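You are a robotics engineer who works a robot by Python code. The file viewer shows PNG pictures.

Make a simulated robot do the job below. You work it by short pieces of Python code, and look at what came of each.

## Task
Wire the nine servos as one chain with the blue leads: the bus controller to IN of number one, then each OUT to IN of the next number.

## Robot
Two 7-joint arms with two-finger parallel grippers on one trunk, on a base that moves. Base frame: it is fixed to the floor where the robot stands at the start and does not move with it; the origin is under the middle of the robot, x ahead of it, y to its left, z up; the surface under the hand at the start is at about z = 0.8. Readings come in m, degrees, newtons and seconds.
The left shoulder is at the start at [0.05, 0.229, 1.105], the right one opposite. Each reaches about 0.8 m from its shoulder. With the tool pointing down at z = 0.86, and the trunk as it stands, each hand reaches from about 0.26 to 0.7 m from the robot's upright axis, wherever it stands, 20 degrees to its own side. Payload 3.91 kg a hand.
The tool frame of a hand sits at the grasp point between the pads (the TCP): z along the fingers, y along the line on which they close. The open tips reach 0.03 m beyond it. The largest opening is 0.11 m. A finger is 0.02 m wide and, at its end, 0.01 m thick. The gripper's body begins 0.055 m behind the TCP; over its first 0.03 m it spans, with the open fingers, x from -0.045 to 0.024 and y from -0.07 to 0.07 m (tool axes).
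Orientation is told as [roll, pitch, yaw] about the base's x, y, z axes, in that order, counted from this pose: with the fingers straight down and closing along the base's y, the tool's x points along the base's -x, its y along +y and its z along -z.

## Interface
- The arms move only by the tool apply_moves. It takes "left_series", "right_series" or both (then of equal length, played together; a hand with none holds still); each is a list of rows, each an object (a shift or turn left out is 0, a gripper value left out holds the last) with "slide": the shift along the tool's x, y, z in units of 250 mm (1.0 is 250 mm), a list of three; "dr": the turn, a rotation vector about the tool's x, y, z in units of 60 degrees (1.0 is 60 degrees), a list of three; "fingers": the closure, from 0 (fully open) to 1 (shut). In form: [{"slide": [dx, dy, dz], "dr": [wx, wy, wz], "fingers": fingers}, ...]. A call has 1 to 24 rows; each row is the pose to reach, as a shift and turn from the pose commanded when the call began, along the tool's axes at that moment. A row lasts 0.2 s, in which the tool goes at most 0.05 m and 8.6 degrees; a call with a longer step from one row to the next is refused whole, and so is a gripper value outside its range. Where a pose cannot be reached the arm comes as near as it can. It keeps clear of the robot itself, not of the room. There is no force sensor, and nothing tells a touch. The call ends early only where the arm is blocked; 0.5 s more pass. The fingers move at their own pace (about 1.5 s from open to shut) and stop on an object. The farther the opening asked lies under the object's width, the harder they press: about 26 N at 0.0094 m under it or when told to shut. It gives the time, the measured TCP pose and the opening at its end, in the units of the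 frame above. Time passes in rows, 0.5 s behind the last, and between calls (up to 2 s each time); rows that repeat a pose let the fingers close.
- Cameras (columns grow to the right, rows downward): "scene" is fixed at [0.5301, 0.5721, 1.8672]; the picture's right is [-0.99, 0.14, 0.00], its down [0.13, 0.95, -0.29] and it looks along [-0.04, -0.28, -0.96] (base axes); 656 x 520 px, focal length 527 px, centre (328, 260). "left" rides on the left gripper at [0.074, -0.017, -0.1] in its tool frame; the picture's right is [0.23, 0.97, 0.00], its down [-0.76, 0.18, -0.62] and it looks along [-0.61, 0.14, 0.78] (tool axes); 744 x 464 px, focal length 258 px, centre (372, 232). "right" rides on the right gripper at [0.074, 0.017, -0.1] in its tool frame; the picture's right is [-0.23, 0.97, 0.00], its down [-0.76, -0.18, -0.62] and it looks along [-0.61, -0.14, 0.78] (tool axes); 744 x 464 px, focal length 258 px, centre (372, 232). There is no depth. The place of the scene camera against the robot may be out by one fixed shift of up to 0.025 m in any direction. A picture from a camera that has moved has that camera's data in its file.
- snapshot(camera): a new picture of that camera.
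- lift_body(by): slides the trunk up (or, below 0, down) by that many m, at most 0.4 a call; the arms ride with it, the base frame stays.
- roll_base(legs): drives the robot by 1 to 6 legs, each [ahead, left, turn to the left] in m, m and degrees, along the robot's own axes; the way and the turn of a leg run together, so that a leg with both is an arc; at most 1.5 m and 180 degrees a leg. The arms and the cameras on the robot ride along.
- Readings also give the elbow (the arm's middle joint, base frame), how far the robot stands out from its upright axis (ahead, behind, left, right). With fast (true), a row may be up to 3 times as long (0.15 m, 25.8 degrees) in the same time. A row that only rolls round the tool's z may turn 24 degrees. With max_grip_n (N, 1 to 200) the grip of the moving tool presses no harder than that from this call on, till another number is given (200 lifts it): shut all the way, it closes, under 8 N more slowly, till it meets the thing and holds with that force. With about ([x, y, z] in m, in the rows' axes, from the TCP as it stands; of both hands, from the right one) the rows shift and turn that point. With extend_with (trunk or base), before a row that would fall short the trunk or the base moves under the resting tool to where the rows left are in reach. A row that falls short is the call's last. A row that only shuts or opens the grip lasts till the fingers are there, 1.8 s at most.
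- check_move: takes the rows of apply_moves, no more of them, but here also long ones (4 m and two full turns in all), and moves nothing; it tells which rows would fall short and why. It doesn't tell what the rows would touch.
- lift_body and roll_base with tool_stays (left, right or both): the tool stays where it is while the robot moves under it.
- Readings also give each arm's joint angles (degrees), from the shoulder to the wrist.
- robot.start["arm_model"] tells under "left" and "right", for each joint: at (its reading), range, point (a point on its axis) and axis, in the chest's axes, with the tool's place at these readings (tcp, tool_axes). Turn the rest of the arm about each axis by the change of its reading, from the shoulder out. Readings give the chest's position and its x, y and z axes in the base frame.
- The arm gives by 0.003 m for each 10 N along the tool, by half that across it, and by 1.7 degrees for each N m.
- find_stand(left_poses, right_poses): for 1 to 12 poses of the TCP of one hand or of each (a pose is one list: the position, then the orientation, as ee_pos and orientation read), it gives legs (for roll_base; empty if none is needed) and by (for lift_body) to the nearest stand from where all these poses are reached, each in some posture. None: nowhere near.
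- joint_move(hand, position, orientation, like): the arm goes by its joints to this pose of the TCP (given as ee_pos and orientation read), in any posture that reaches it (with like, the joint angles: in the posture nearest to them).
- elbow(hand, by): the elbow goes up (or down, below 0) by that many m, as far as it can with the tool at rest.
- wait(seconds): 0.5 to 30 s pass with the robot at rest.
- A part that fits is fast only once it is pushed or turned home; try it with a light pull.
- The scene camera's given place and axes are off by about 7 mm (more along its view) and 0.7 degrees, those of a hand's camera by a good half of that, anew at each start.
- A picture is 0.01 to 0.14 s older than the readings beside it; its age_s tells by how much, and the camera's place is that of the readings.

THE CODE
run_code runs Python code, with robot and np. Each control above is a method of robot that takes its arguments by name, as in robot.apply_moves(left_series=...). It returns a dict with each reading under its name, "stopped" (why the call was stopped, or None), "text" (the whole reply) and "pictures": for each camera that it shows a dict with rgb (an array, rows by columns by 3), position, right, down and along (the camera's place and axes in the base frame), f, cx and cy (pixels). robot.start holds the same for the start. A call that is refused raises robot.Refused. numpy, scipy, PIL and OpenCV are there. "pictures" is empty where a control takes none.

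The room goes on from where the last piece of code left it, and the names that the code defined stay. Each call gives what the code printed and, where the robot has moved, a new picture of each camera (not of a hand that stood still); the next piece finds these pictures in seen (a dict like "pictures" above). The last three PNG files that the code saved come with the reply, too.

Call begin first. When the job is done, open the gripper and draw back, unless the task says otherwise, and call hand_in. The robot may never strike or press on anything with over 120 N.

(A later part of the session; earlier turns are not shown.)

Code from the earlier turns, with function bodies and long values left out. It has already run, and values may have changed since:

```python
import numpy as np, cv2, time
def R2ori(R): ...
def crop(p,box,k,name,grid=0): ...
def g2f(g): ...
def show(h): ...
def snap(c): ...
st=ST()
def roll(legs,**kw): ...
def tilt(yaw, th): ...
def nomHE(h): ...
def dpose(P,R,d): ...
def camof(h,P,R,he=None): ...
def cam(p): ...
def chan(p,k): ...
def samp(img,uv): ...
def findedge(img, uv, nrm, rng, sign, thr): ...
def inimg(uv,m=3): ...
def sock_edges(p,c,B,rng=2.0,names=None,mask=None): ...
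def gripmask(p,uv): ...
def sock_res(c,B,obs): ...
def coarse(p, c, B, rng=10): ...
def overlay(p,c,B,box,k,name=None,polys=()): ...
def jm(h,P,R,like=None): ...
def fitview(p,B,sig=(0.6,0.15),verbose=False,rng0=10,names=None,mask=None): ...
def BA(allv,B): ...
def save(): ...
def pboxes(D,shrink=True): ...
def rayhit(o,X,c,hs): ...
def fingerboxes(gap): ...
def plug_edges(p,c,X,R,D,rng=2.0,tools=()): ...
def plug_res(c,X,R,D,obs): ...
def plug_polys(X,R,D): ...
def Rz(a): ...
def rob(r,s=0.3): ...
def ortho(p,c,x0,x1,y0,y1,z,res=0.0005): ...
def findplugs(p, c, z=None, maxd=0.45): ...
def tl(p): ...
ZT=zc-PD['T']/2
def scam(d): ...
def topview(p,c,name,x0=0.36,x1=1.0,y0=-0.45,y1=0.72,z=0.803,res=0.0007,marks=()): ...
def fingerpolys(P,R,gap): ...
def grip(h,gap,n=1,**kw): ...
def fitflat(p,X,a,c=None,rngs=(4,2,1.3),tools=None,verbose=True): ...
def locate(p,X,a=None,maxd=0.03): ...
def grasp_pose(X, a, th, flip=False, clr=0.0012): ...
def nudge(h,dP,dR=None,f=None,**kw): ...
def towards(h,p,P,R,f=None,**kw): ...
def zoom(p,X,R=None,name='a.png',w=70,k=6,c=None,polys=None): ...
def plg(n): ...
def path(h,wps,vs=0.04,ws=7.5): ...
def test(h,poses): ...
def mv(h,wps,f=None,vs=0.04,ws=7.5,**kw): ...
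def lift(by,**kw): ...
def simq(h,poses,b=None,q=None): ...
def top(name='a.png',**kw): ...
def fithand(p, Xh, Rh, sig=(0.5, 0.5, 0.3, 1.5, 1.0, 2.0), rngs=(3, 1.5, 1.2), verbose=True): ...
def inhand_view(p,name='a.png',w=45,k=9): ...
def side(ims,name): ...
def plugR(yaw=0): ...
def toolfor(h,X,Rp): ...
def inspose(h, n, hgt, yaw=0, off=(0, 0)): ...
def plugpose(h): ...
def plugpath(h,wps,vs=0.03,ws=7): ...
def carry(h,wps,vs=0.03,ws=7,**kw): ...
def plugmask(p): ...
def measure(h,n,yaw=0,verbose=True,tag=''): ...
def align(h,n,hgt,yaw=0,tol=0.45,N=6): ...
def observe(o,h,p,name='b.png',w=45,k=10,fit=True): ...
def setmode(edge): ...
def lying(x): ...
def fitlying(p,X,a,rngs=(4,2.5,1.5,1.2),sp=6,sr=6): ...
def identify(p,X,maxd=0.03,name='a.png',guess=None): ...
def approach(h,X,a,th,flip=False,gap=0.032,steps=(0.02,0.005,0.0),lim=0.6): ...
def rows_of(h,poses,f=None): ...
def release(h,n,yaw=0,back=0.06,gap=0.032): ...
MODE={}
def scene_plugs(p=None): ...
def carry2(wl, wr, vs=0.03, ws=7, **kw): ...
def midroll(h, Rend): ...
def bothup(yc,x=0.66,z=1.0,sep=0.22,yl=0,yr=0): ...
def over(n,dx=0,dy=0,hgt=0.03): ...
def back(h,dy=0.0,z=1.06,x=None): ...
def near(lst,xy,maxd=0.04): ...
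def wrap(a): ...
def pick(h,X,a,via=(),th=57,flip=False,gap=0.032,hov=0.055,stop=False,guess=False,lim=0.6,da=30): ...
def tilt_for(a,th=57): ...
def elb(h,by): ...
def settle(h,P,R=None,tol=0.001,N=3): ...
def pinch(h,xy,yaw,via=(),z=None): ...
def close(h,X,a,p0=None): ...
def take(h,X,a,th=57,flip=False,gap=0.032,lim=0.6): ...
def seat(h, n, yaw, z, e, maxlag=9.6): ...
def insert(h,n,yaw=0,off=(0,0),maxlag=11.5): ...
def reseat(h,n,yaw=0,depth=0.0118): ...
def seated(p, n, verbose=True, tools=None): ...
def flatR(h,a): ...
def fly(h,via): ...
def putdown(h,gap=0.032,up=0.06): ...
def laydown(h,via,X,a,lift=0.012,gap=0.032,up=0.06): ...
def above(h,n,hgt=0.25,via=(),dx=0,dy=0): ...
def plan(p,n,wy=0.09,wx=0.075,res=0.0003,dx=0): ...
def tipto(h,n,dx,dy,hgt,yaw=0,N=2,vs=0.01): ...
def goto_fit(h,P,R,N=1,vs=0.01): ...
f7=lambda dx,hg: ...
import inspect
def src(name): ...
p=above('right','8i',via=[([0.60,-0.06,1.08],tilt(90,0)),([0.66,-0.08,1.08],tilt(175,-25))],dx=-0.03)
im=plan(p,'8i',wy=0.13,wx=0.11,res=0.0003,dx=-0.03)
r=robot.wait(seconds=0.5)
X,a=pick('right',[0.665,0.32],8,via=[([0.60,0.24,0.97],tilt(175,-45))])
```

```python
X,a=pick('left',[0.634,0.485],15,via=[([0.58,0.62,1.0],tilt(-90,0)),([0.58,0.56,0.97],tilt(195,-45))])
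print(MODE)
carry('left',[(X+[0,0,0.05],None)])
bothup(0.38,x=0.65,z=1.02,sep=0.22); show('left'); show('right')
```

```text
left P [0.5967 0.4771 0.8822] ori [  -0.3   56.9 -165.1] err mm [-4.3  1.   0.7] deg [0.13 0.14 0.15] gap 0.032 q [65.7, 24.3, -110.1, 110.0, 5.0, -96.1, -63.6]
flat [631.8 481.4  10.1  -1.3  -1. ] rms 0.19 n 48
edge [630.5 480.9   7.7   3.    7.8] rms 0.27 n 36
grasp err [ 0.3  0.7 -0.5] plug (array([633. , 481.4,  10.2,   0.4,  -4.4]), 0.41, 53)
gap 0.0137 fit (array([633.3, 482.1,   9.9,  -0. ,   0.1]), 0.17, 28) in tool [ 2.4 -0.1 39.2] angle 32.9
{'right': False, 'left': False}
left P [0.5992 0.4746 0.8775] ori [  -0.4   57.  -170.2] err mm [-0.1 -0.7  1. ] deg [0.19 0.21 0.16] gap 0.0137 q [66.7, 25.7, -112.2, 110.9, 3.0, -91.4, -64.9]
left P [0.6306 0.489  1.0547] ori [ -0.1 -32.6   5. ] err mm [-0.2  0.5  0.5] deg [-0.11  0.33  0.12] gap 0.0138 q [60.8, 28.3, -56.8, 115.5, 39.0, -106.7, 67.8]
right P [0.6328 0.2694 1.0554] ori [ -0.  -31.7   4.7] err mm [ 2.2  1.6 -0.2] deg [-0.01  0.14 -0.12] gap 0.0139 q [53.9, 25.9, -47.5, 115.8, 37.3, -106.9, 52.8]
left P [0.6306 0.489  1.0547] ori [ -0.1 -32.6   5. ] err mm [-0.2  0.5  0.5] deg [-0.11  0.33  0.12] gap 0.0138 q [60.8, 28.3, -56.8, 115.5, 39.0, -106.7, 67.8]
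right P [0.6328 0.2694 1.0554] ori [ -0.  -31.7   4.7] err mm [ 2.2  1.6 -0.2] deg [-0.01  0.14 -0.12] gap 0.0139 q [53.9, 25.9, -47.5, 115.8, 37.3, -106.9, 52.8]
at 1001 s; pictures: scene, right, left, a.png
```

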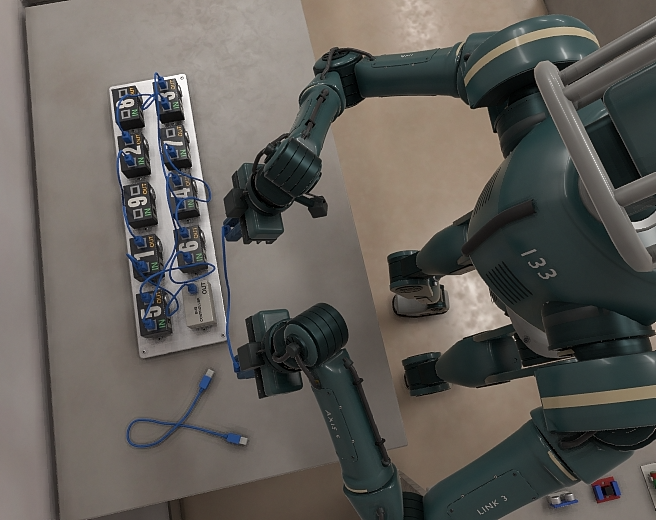

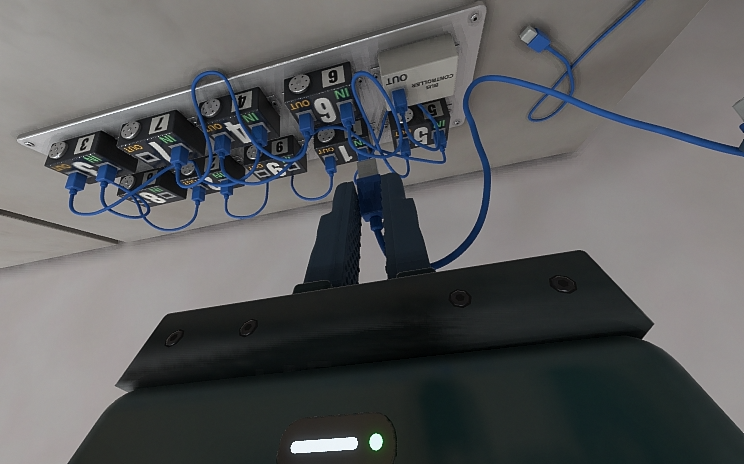

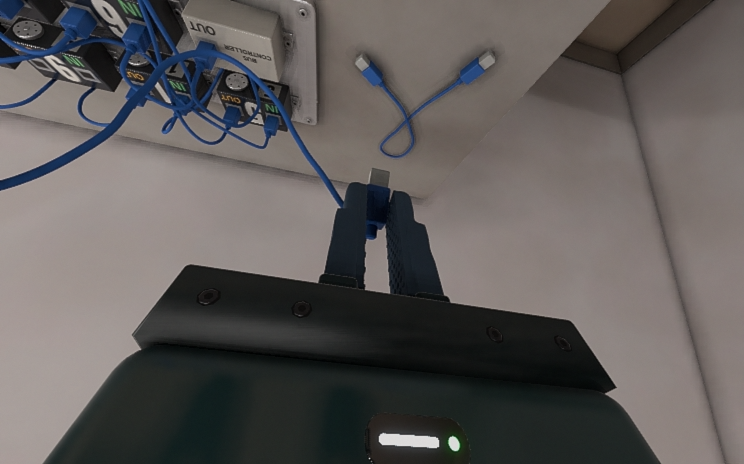

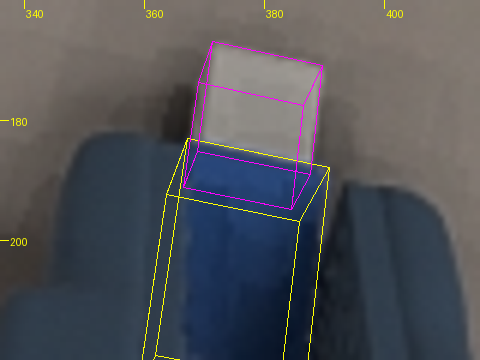

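```python
roll([[0,-0.41,0]]); print(st.base)
roll([[0.205-st.base[0],0,0]]); print(st.base)
carry2([(over('8i',-0.02,0.22,0.17),plugR(0))],[(over('8i',0.015,-0.012,0.13),plugR(0))]); show('left'); show('right')
p=measure('right','8i')
```

```text
[ 0.1448 -0.0219  0.5   ]
[ 0.2069 -0.0232  0.4   ]
left P [0.8178 0.1255 1.0661] ori [ -0.2 -33.1   5.2] err mm [ 0.4 -1.5  3.1] deg [-0.15 -0.17  0.27] gap 0.0137 q [67.5, 24.6, -54.3, 87.0, 39.6, -92.4, 49.7]
right P [ 0.8703 -0.1016  1.0233] ori [ -0.3 -32.    4.8] err mm [-1.4  0.4 -1. ] deg [-0.24 -0.18 -0.18] gap 0.0139 q [65.7, 9.7, -49.9, 65.7, 33.0, -82.5, 34.4]
left P [0.8178 0.1255 1.0661] ori [ -0.2 -33.1   5.2] err mm [ 0.4 -1.5  3.1] deg [-0.15 -0.17  0.27] gap 0.0137 q [67.5, 24.6, -54.3, 87.0, 39.6, -92.4, 49.7]
right P [ 0.8703 -0.1016  1.0233] ori [ -0.3 -32.    4.8] err mm [-1.4  0.4 -1. ] deg [-0.24 -0.18 -0.18] gap 0.0139 q [65.7, 9.7, -49.9, 65.7, 33.0, -82.5, 34.4]
 8i tip mm [ 13.59 -11.65 129.2 ] deg [-0.2 -0.1 -0.1] n 57 d [-0.6 -0.  -0.2]
at 1009 s; pictures: scene, right, left
```

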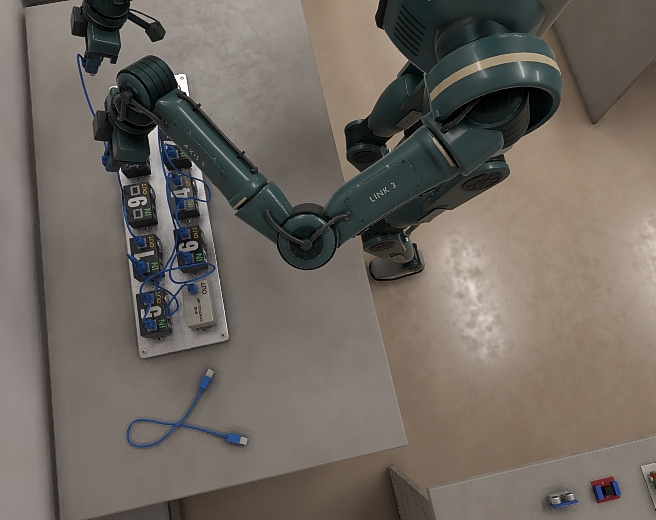

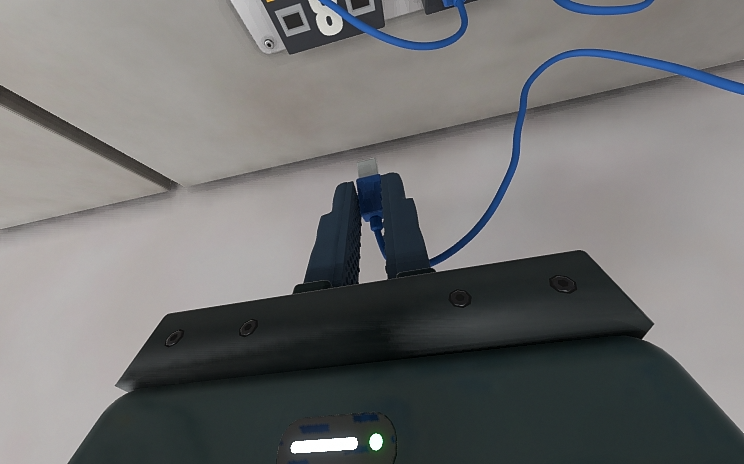

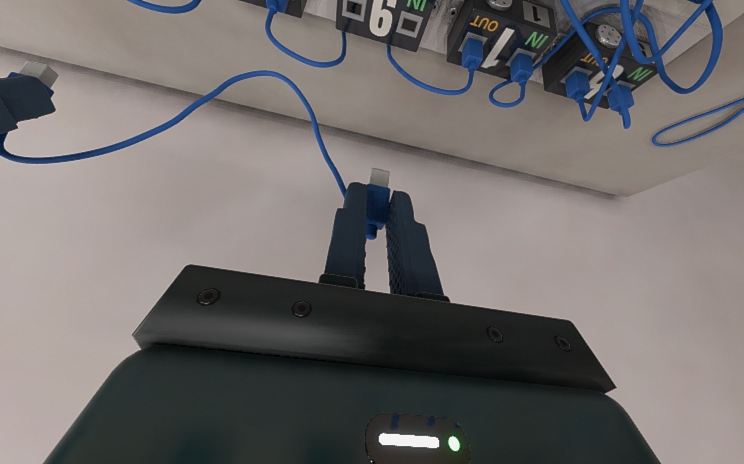

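```python
carry2([(over('8i',-0.01,0.22,0.125),plugR(0))],[(over('8i',0.012,-0.010,0.05),plugR(0))],vs=0.02)
p=tipto('right','8i',0.008,-0.006,0.015)
p=tipto('right','8i',0.0,0.0,0.008)
crop(p,(250,20,520,260),3,'a.png')
```

```text
left P [0.8273 0.1282 1.0187] ori [ -0.2 -33.1   5.2] err mm [-0.1  0.4  0.7] deg [-0.15 -0.17  0.27] gap 0.0137 q [64.2, 24.7, -57.2, 83.8, 37.5, -85.8, 50.1]
right P [ 0.8692 -0.0991  0.9437] ori [ -0.2 -31.9   4.8] err mm [ 0.7  1.1 -0.6] deg [-0.16 -0.08 -0.13] gap 0.0139 q [59.7, 9.4, -53.4, 62.0, 30.3, -73.1, 36.0]
 8i tip mm [ 7.61 -4.51 15.22] deg [ 0.3 -0.2  0.3] n 147 d [-0.2 -0.4  0.4]
 8i tip mm [ 0.21 -0.16  8.3 ] deg [-0.1 -0.1 -0.1] n 113 d [0.1 0.2 0.4]
at 1014 s; pictures: scene, right, left, a.png
```

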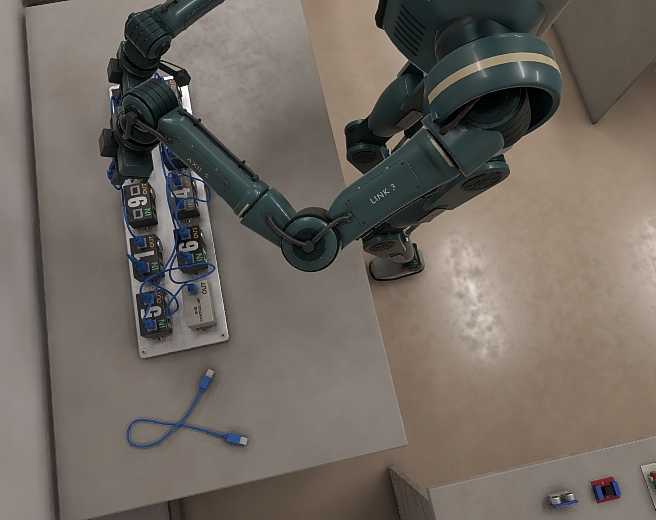

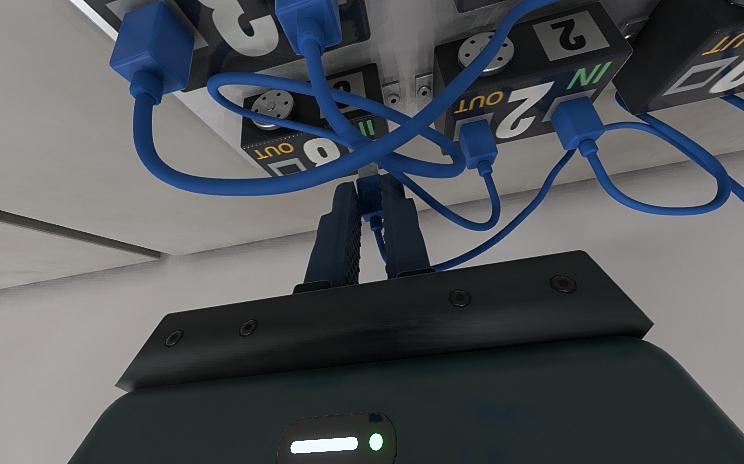

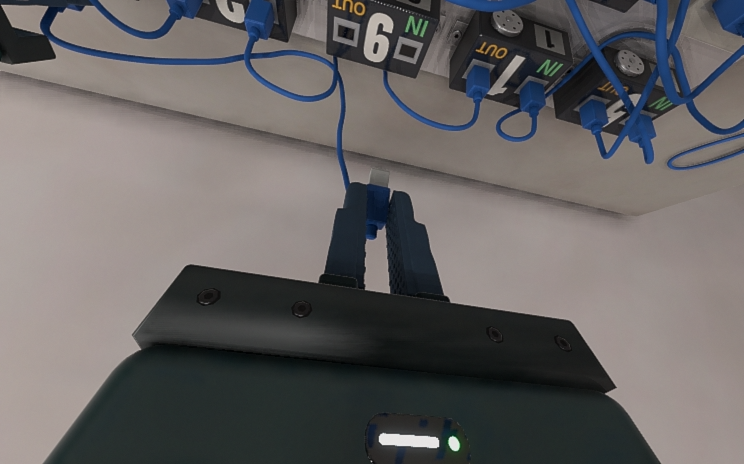

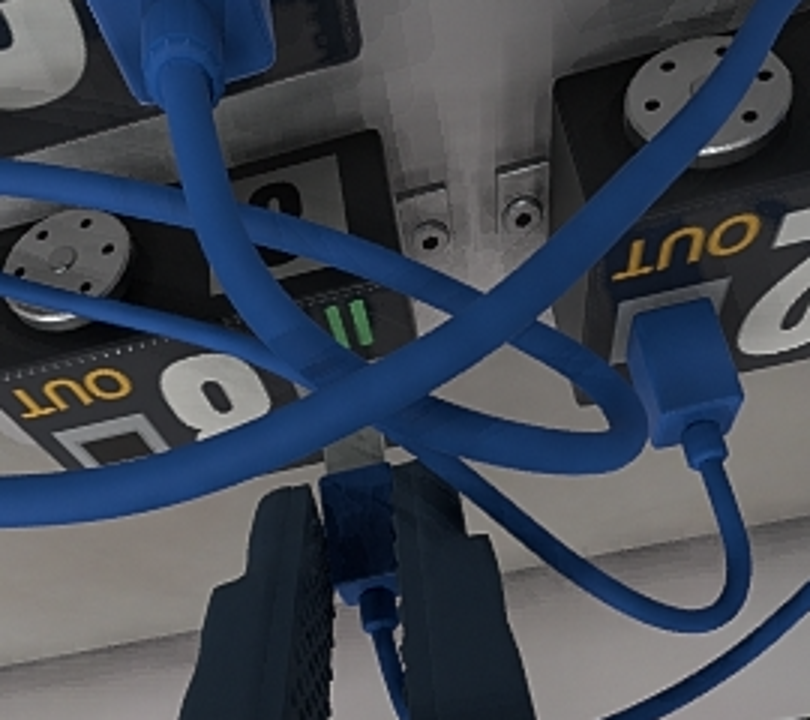

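```python
try:
    r=insert('right','8i',yaw=0,off=(-0.00025,0))
except Exception as e: print('ERR',e)
```

```text
aligned [0.26 0.06 4.8 ] [-0.2  0.  -0.2] n 133
held plug not seen
push [(2.3, 2.5), (-0.2, -0.2), (-2.7, -1.0), (-5.2, -2.9), (-7.7, -5.9), (-9.7, -6.4), (-11.7, -7.0), (-13.7, -7.5), (-15.7, -8.1), (-17.7, -11.7)]
8i seat [(-19.7, -12.04), (-21.6, -12.1)] home [ -0.2    0.58 -12.1 ] under pull [ -0.31   0.56 -11.9 ]
at 1024 s; pictures: scene, right, a.png
```

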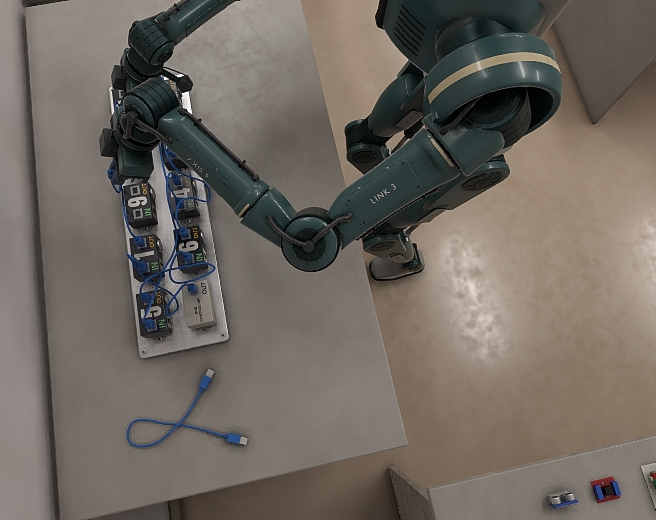

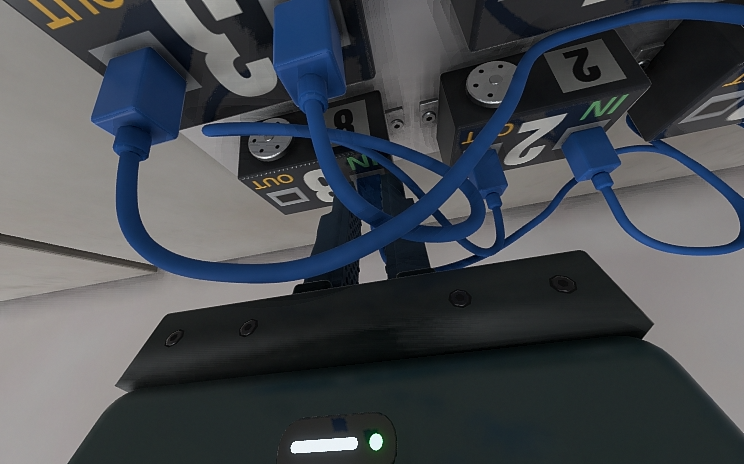

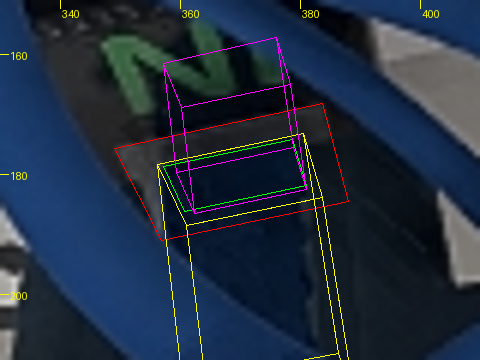

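```python
grip('right',0.032); p=release('right','8i'); 
try: seated(p,'8i')
except Exception as e: print('ERR',e)
back('right',dy=-0.17)
```

```text
8i housing offset mm [ 0.04  0.04 -0.09] n 20 rms 0.28
right P [ 0.6457 -0.2643  1.0603] ori [  0.1 -31.7   4.7] err mm [-1.5  2.2  0.3] deg [ 0.06  0.04 -0.26] gap 0.0319 q [39.2, 51.2, -28.4, 130.8, 51.1, -100.6, 45.5]
at 1030 s; pictures: scene, right, a.png
```

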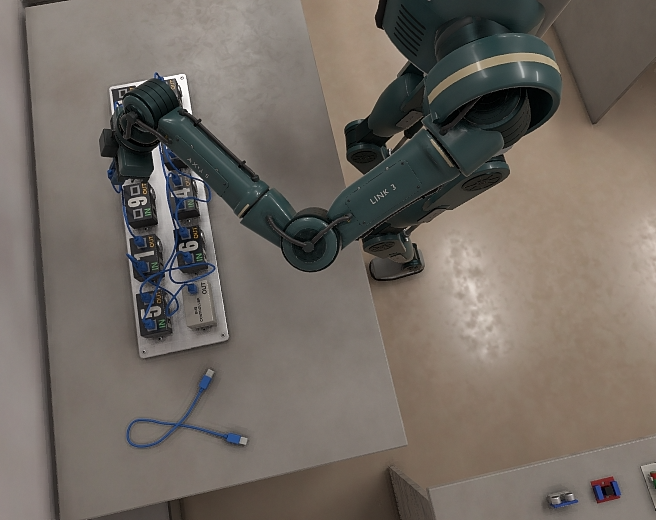

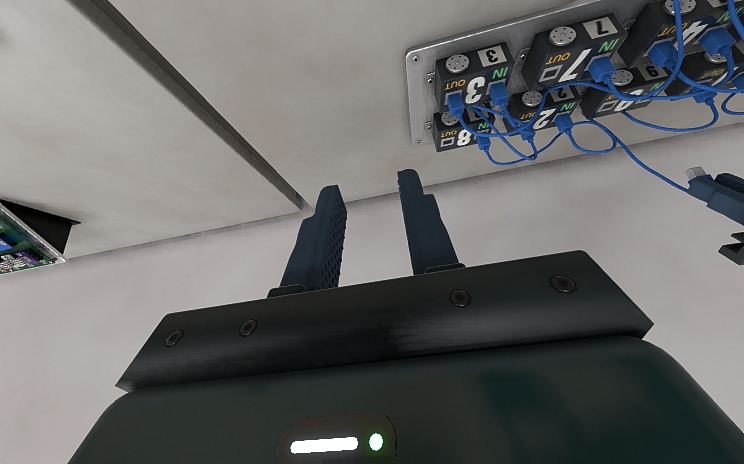

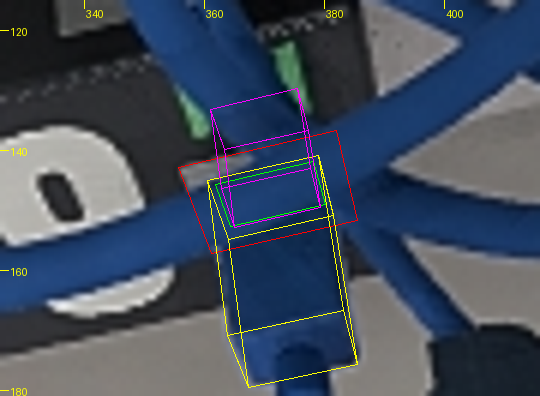

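```python
carry('left',[(over('7o',0.03,0.09,0.13),plugR(0))],vs=0.02)
roll([[-0.02,-0.10,0]]); print(st.base)
carry('left',[(over('7o',-0.005,0.0,0.10),plugR(0))],vs=0.02)
p=measure('left','7o')
q=snap('right'); crop(q,(400,0,744,220),3,'a.png')
```

```text
left P [0.7859 0.0584 1.0216] ori [ -0.1 -33.1   5.2] err mm [ 0.7  0.5 -1.4] deg [-0.07 -0.17  0.32] gap 0.0137 q [63.4, 18.1, -59.5, 90.3, 33.5, -93.8, 59.2]
[ 0.1848 -0.1249  0.4   ]
left P [ 0.7558 -0.0361  0.9917] ori [ -0.2 -33.    4.7] err mm [-2.1 -1.4 -1.3] deg [-0.16 -0.07 -0.23] gap 0.0137 q [59.5, 20.2, -60.6, 92.7, 31.5, -91.2, 60.1]
 7o tip mm [-5.38 -1.26 98.98] deg [-0.2 -0.2 -0.1] n 194 d [0.7 0.7 0.6]
at 1033 s; pictures: scene, right, left, a.png
```

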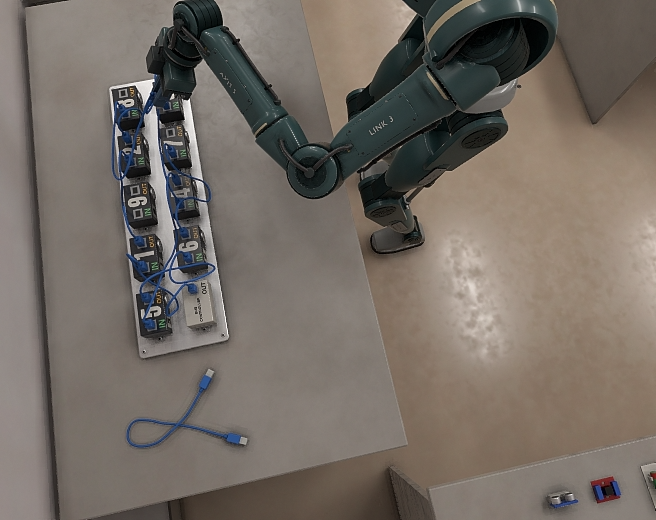

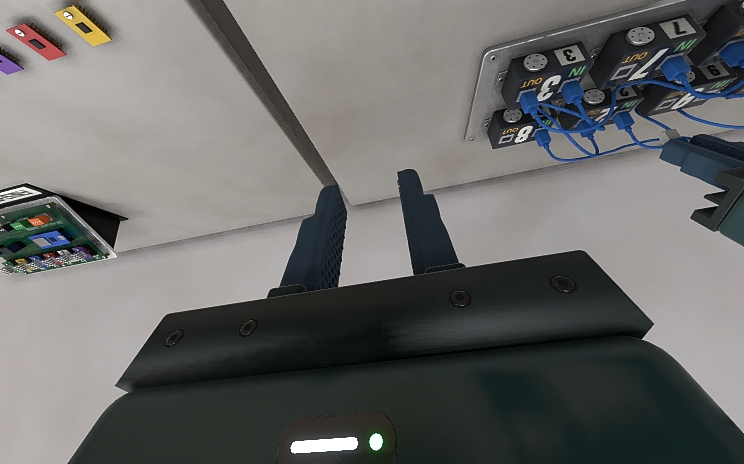

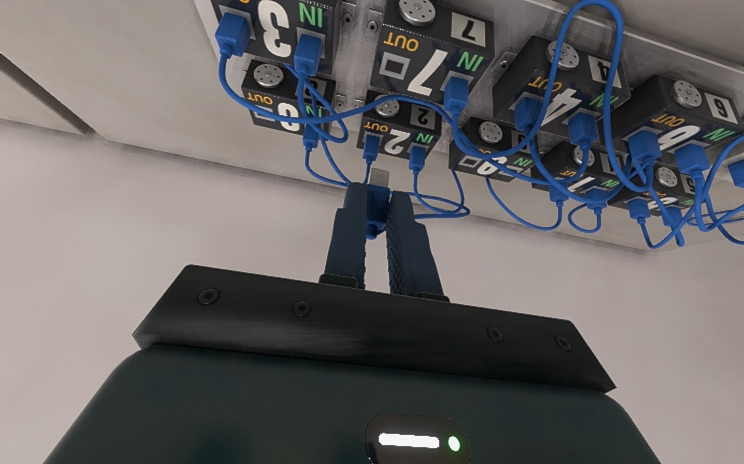

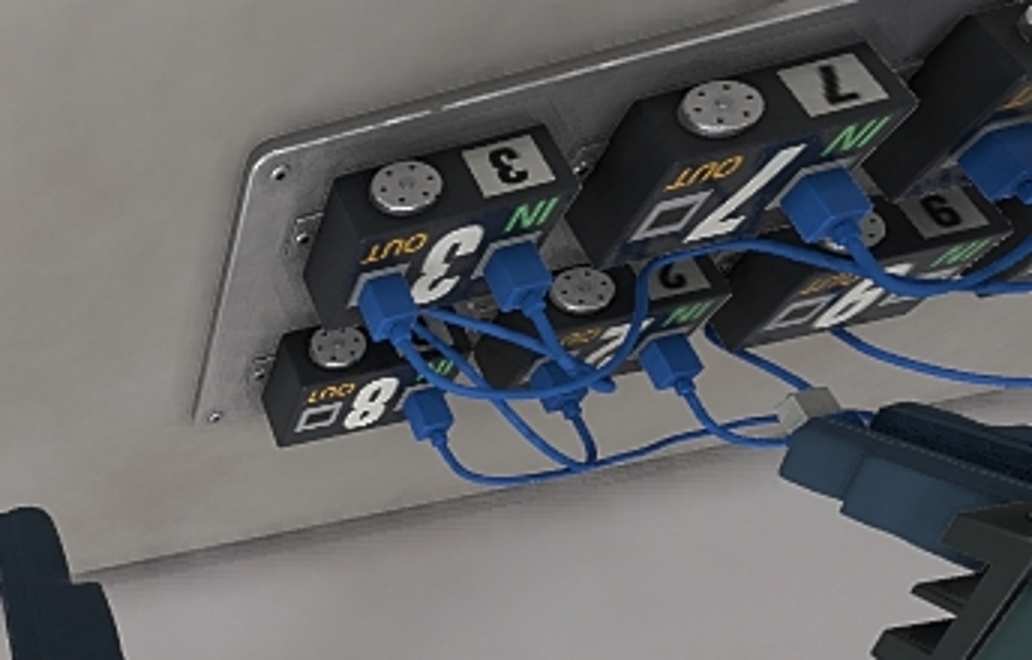

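```python
p=tipto('left','7o',-0.007,0.0,0.02,vs=0.015)
p=tipto('left','7o',0.0,0.0,0.008)
crop(p,(250,20,520,260),3,'a.png')
q=snap('right'); crop(q,(450,0,744,200),3.5,'b.png')
```

```text
7o tip mm [-7.73  0.21 20.85] deg [ 0.3 -0.2 -0.1] n 218 d [ 0.5  1.1 -0.8]
 7o tip mm [-0.12  1.58  7.65] deg [-0.1 -0.1 -0. ] n 218 d [-0.2  1.3 -0.1]
at 1037 s; pictures: scene, left, a.png, b.png
```

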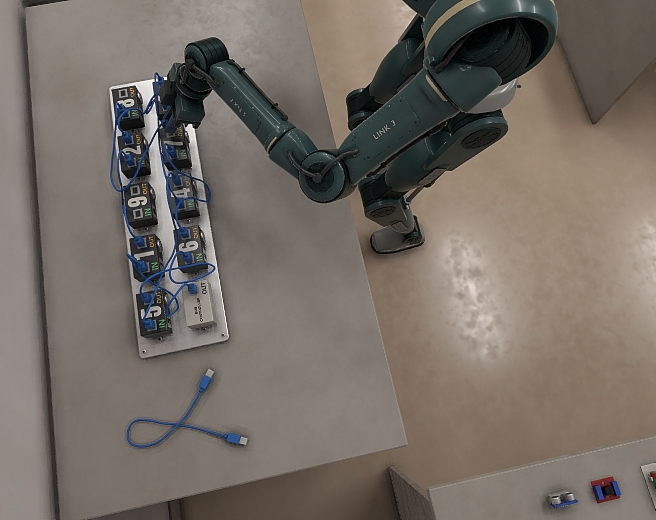

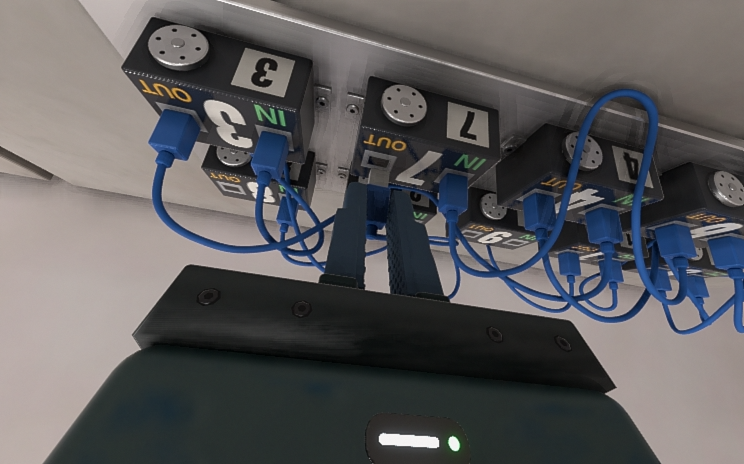

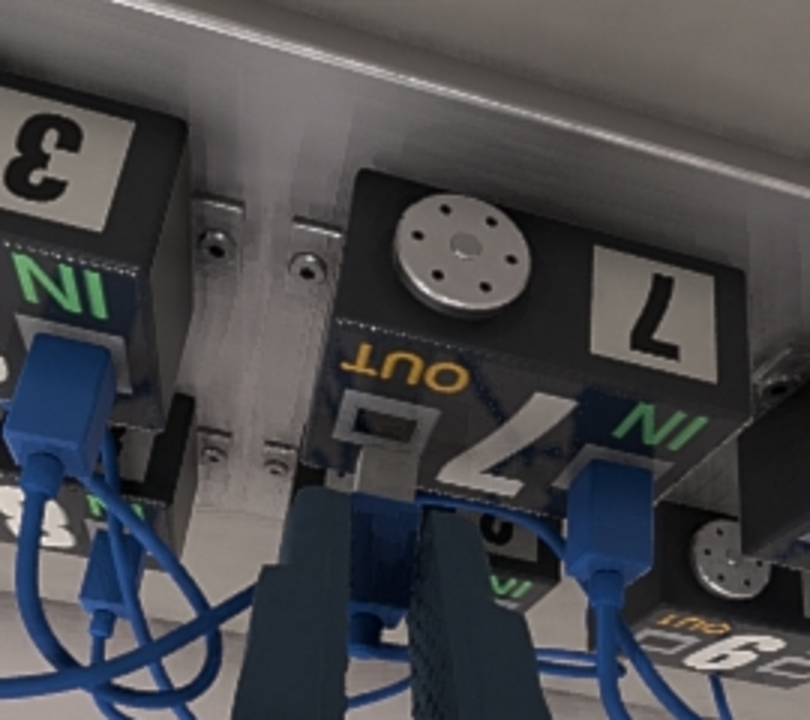

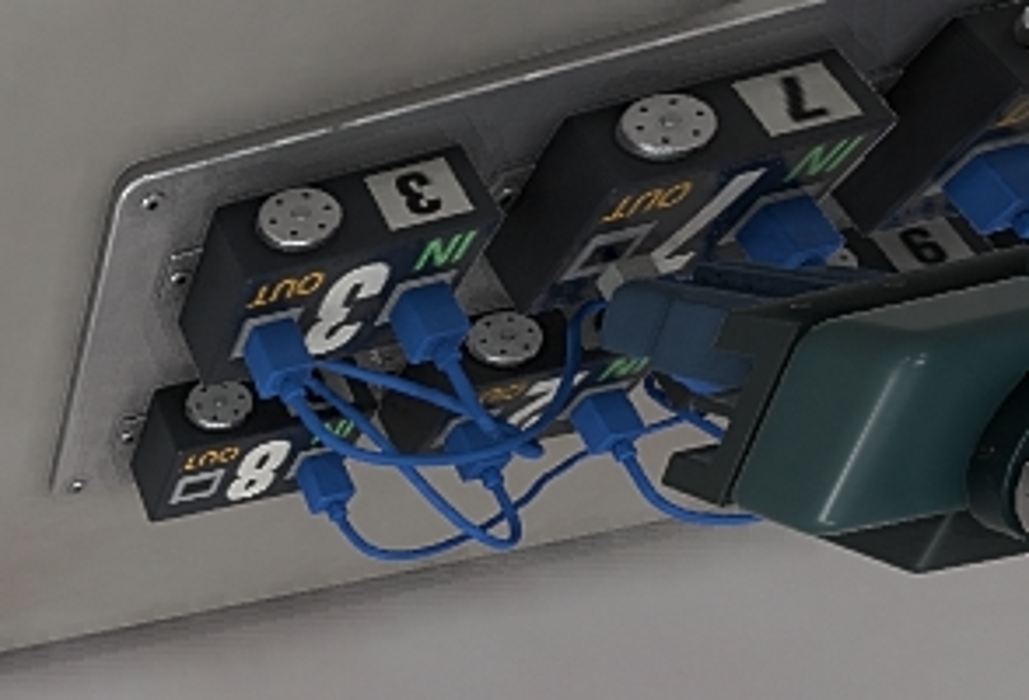

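```python
try:
    r=insert('left','7o',yaw=0,off=(-0.00025,0))
except Exception as e: print('ERR',e)
```

```text
aligned [-0.03 -0.49  4.43] [ 0.2  0.2 -0.1] n 213
in hand d [-0.01  0.04  0.03  0.6   0.23  0.16] n 20 rms 0.2
[(1.9, 2.4), (-0.6, 0.1), (-3.1, -0.9), (-5.6, -1.0)] [-0.509  -0.5154 -1.0304]
ERR blocked at -1.0
at 1040 s; pictures: scene, left, a.png
```

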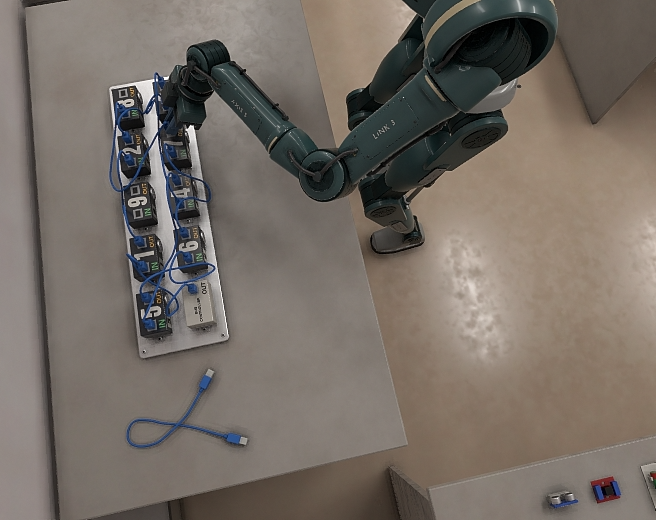

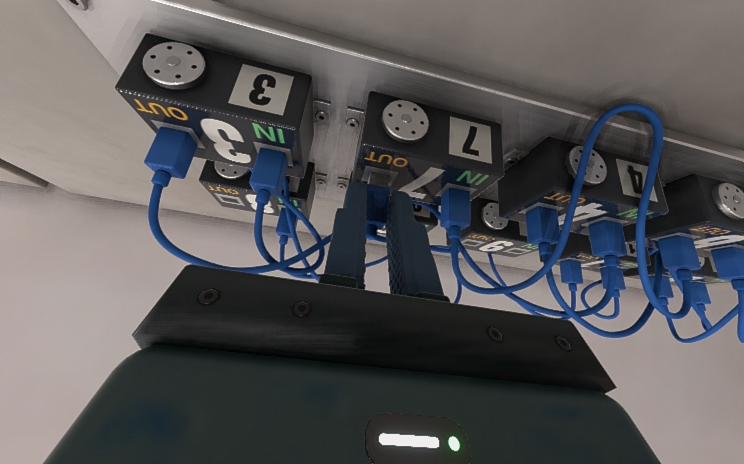

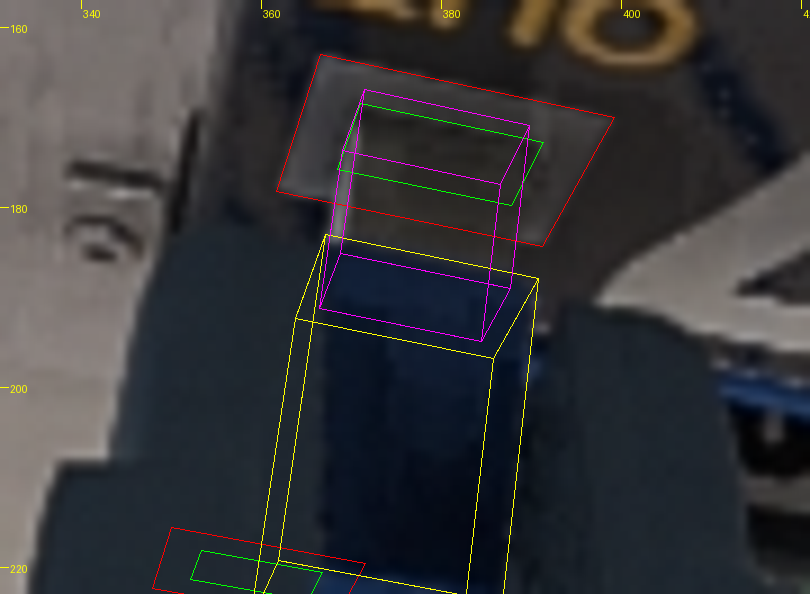

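```python
nudge('left',np.array([0,0,0.005]))
try:
    r=insert('left','7o',yaw=0,off=(-0.0002,0.0003))
except Exception as e: print('ERR',e)
```

```text
aligned [-0.56  0.73  3.22] [ 0.1 -0.3  0.5] n 210
in hand d [ 0.04  0.06  0.02  0.36 -0.02  0.14] n 18 rms 0.15
push [(0.7, 1.0), (-1.8, -0.7), (-4.3, -0.8), (-6.8, -3.2), (-9.3, -5.5), (-11.3, -6.6), (-13.3, -7.3), (-15.3, -8.0), (-17.3, -12.0)]
7o seat [(-19.3, -12.09), (-21.3, -12.13), (-21.7, -12.13)] home [ -0.29   0.17 -12.13] under pull [ -0.37   0.2  -12.08]
at 1051 s; pictures: scene, left, a.png
```

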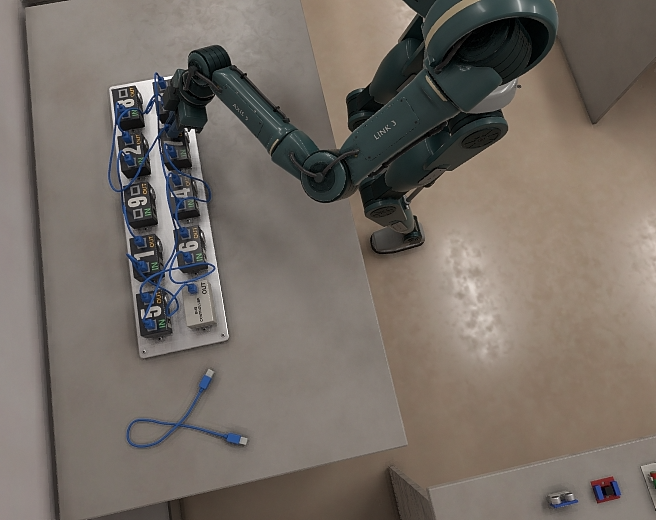

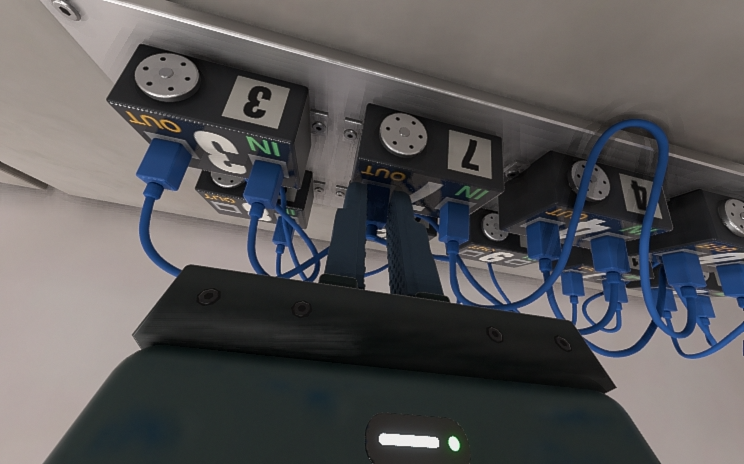

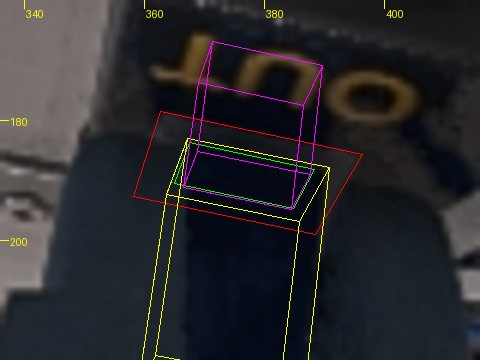

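```python
grip('left',0.032); p=release('left','7o'); 
try: seated(p,'7o')
except Exception as e: print('ERR',e)
back('left',dy=0.2)
roll([[-0.04,0,0],[0,0.49,0]]); print(st.base)
top('b.png',x0=0.35,x1=1.05,y0=-0.3,y1=0.75,res=0.001,z=0.803); print(scene_plugs())
```

```text
7o housing offset mm [-0.13  0.21  0.86] n 31 rms 0.18
left P [0.626  0.1634 1.0557] ori [  0.  -33.5   4.7] err mm [ 1.2 -1.5 -4.3] deg [ 0.14 -0.22 -0.38] gap 0.0317 q [44.0, 64.0, -37.8, 130.7, 52.9, -90.8, 55.7]
[ 0.1466  0.3575 -0.2   ]
[(array([0.745, 0.478, 0.807]), 240), (array([0.695, 0.601, 0.807]), 160)]
at 1061 s; pictures: scene, right, left, a.png, b.png
```

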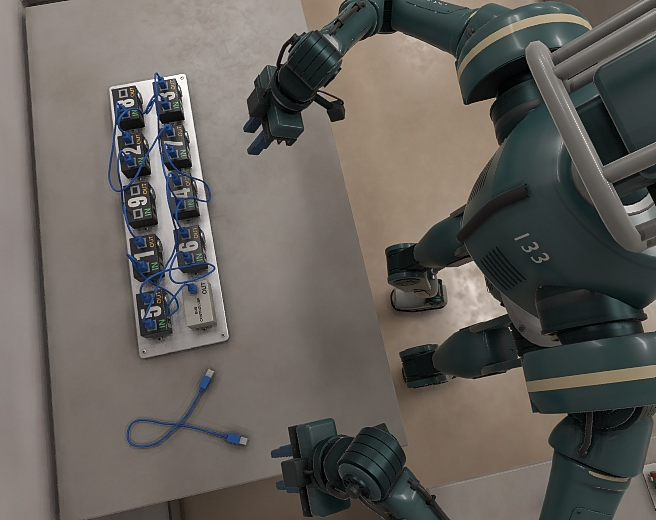

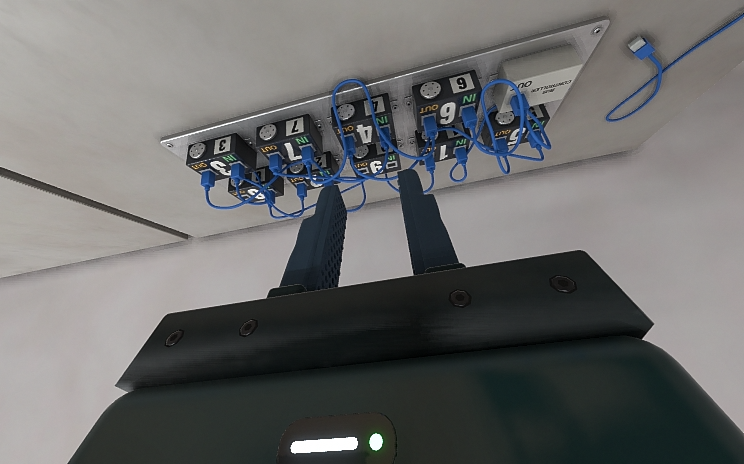

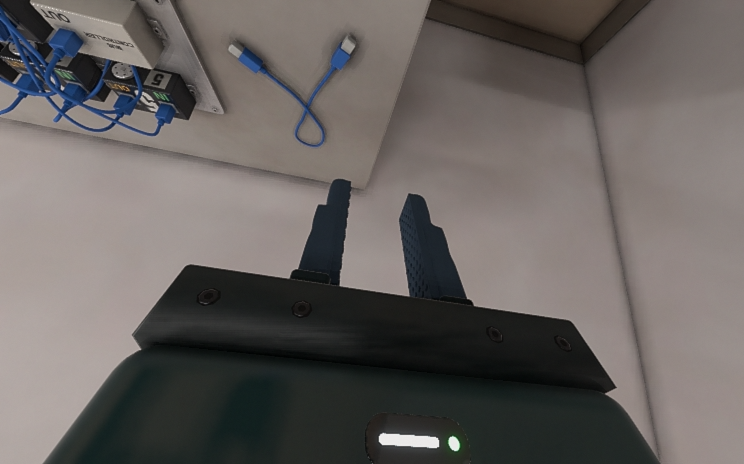

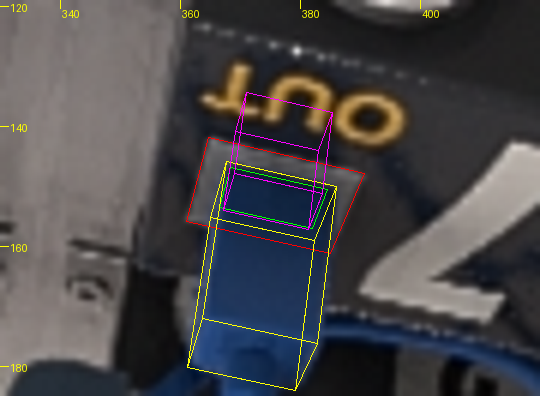

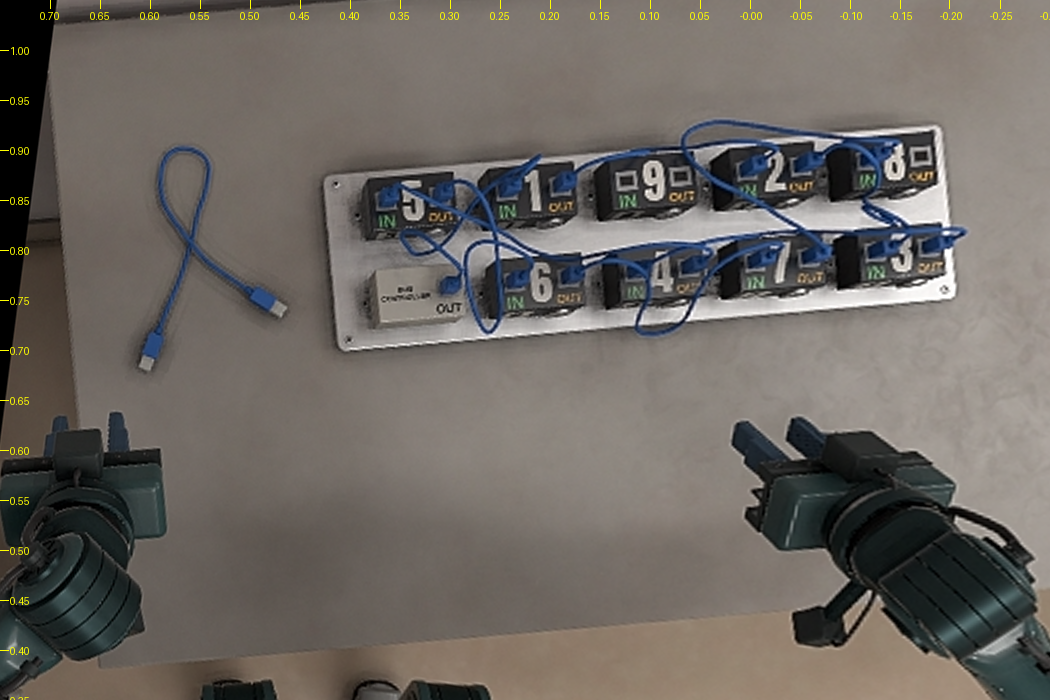

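```python
roll([[0.06,0,0]]); print(st.base)
mv('left',[([0.70,0.60,1.02],tilt(-60,0)),([0.88,0.56,0.93],tilt(-90,0))],f=g2f(0.024))
p=snap('left'); topview(p,cam(p),'a.png',x0=0.78,x1=0.98,y0=0.45,y1=0.68,z=0.803,res=0.0003)
```

```text
[ 0.2043  0.3567 -0.3   ]
Traceback (most recent call last):
  File "code120", line 2, in <module>
    mv('left',[([0.70,0.60,1.02],tilt(-60,0)),([0.88,0.56,0.93],tilt(-90,0))],f=g2f(0.024))
    ~~^^^^^^^^^^^^^^^^^^^^^^^^^^^^^^^^^^^^^^^^^^^^^^^^^^^^^^^^^^^^^^^^^^^^^^^^^^^^^^^^^^^^^
RuntimeError: not reachable: left hand would fall short: row 16 (row 16: the arm is stretched; short by 0.019 m and 3.0 degrees; no clear posture reaches the last pose from here; it does with the base 0.1 m ahead and 0.0 to the left; it does with the tool turned by [0.0, -30.0, 0.0] degrees about the base axes; with extend_with the robot looks for a place from which the rows are in reach)
at 1062 s; pictures: scene, right, left
```

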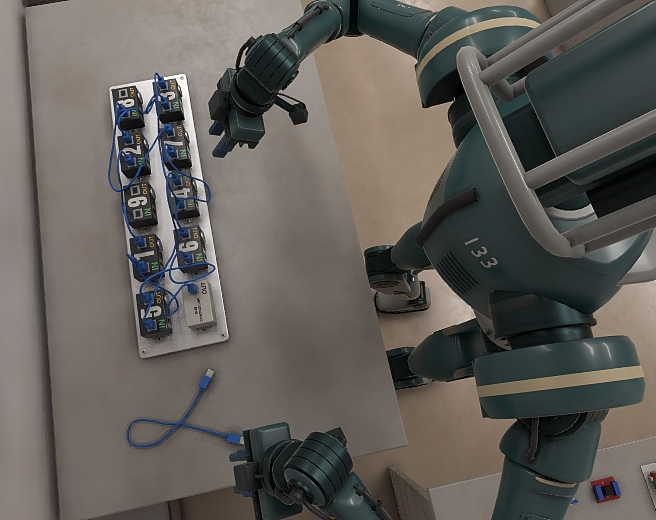

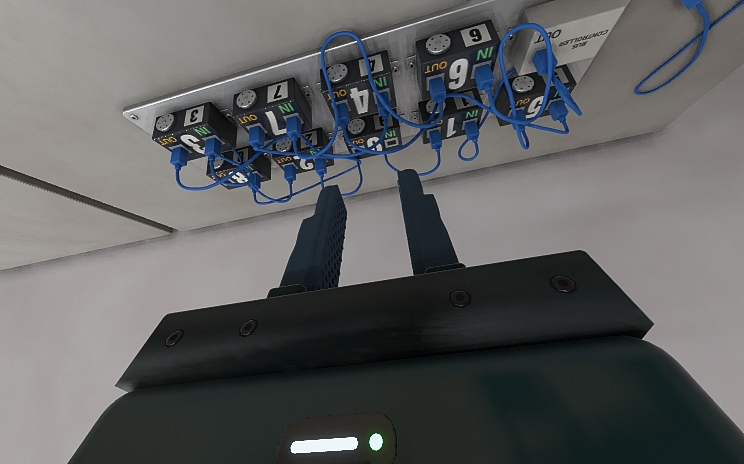

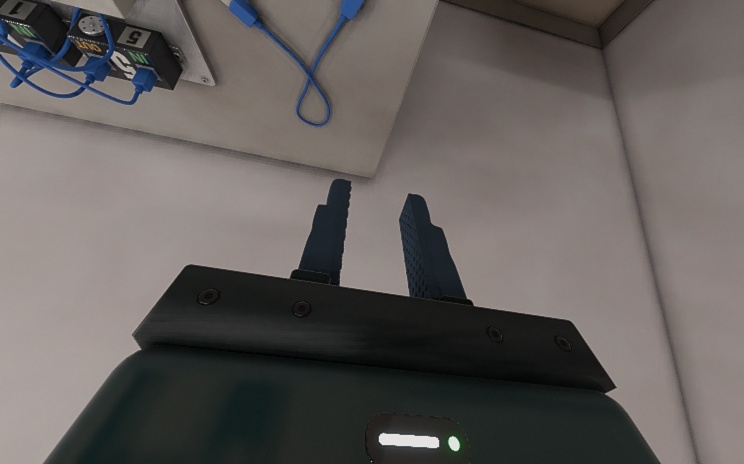

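```python
mv('left',[([0.74,0.62,1.0],tilt(-40,28)),([0.875,0.59,0.90],tilt(-45,28))],f=g2f(0.022))
p=snap('left'); topview(p,cam(p),'a.png',x0=0.78,x1=0.98,y0=0.45,y1=0.68,z=0.8026,res=0.0003)
```

```text
left P [0.8724 0.5872 0.8992] ori [  0.1 -28.2 -45.4] err mm [-2.6 -2.8 -0.8] deg [-0.08 -0.2  -0.35] gap 0.0216 q [59.9, 24.5, -48.5, 46.4, 68.1, -65.9, -36.7]
at 1065 s; pictures: scene, left, a.png
```

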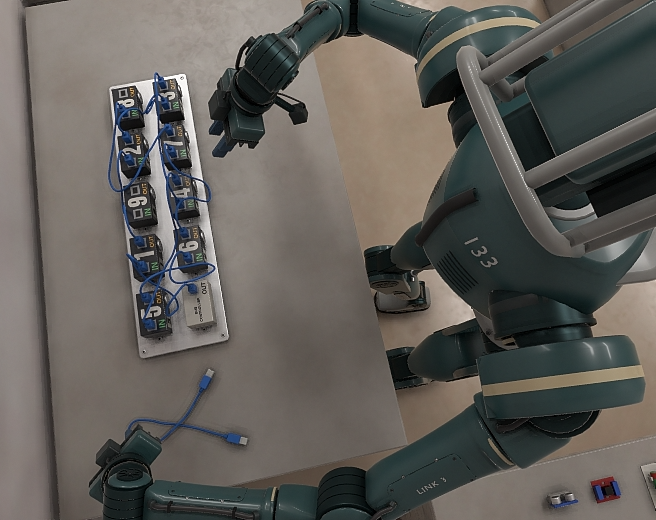

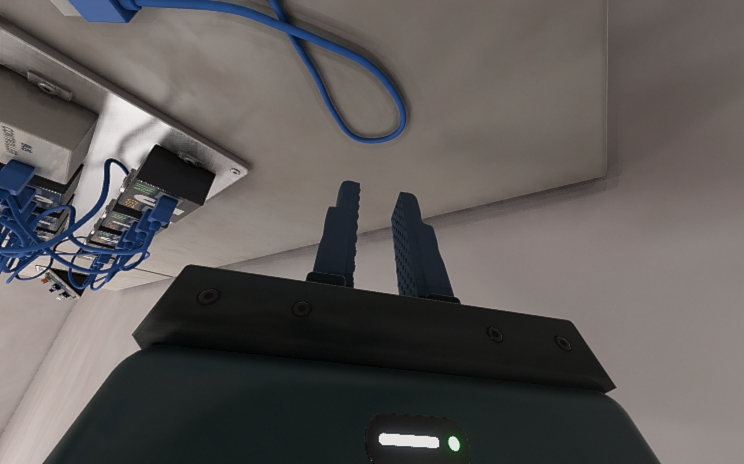

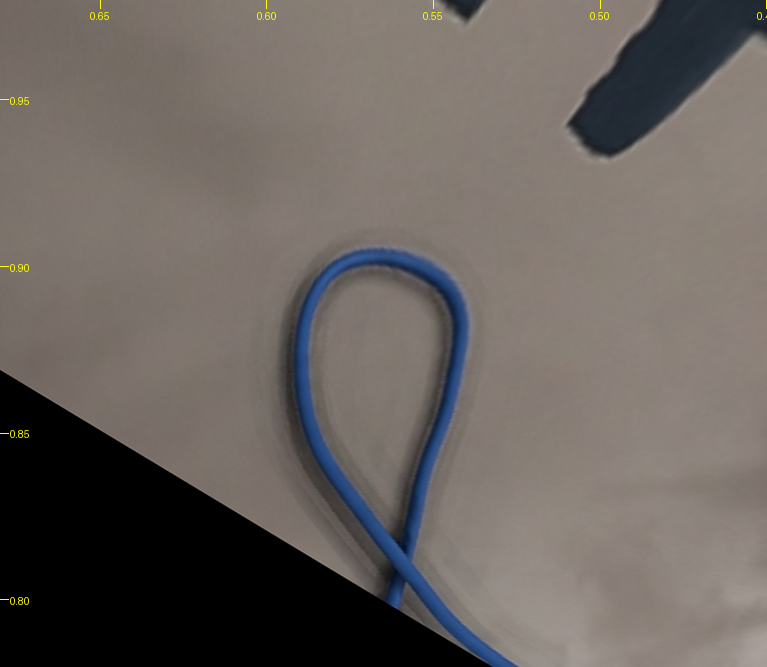

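```python
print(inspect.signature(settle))
R=tilt(-45,28); Lc=np.array([0.8955,0.584,ZT+0.0008]); P=Lc-R@np.array([0.01,0,0.03])
mv('left',[(P+[0,0,0.03],R),(P+[0,0,0.007],R)],vs=0.02)
for dz in (0.005,0.0005):
    nudge('left',P+[0,0,dz]-st.meas['left'][0]); print((st.meas['left'][0]-P).round(4))
p=snap('left'); crop(p,(290,110,470,260),4,'a.png')
grip('left',0.0015); print(st.gap)
```

```text
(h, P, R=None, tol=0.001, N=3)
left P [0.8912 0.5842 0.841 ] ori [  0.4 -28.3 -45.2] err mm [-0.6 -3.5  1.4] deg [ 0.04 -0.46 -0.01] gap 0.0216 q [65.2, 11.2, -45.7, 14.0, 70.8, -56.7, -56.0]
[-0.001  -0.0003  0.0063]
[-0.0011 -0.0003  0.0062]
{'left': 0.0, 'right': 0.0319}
at 1069 s; pictures: scene, left, a.png
```

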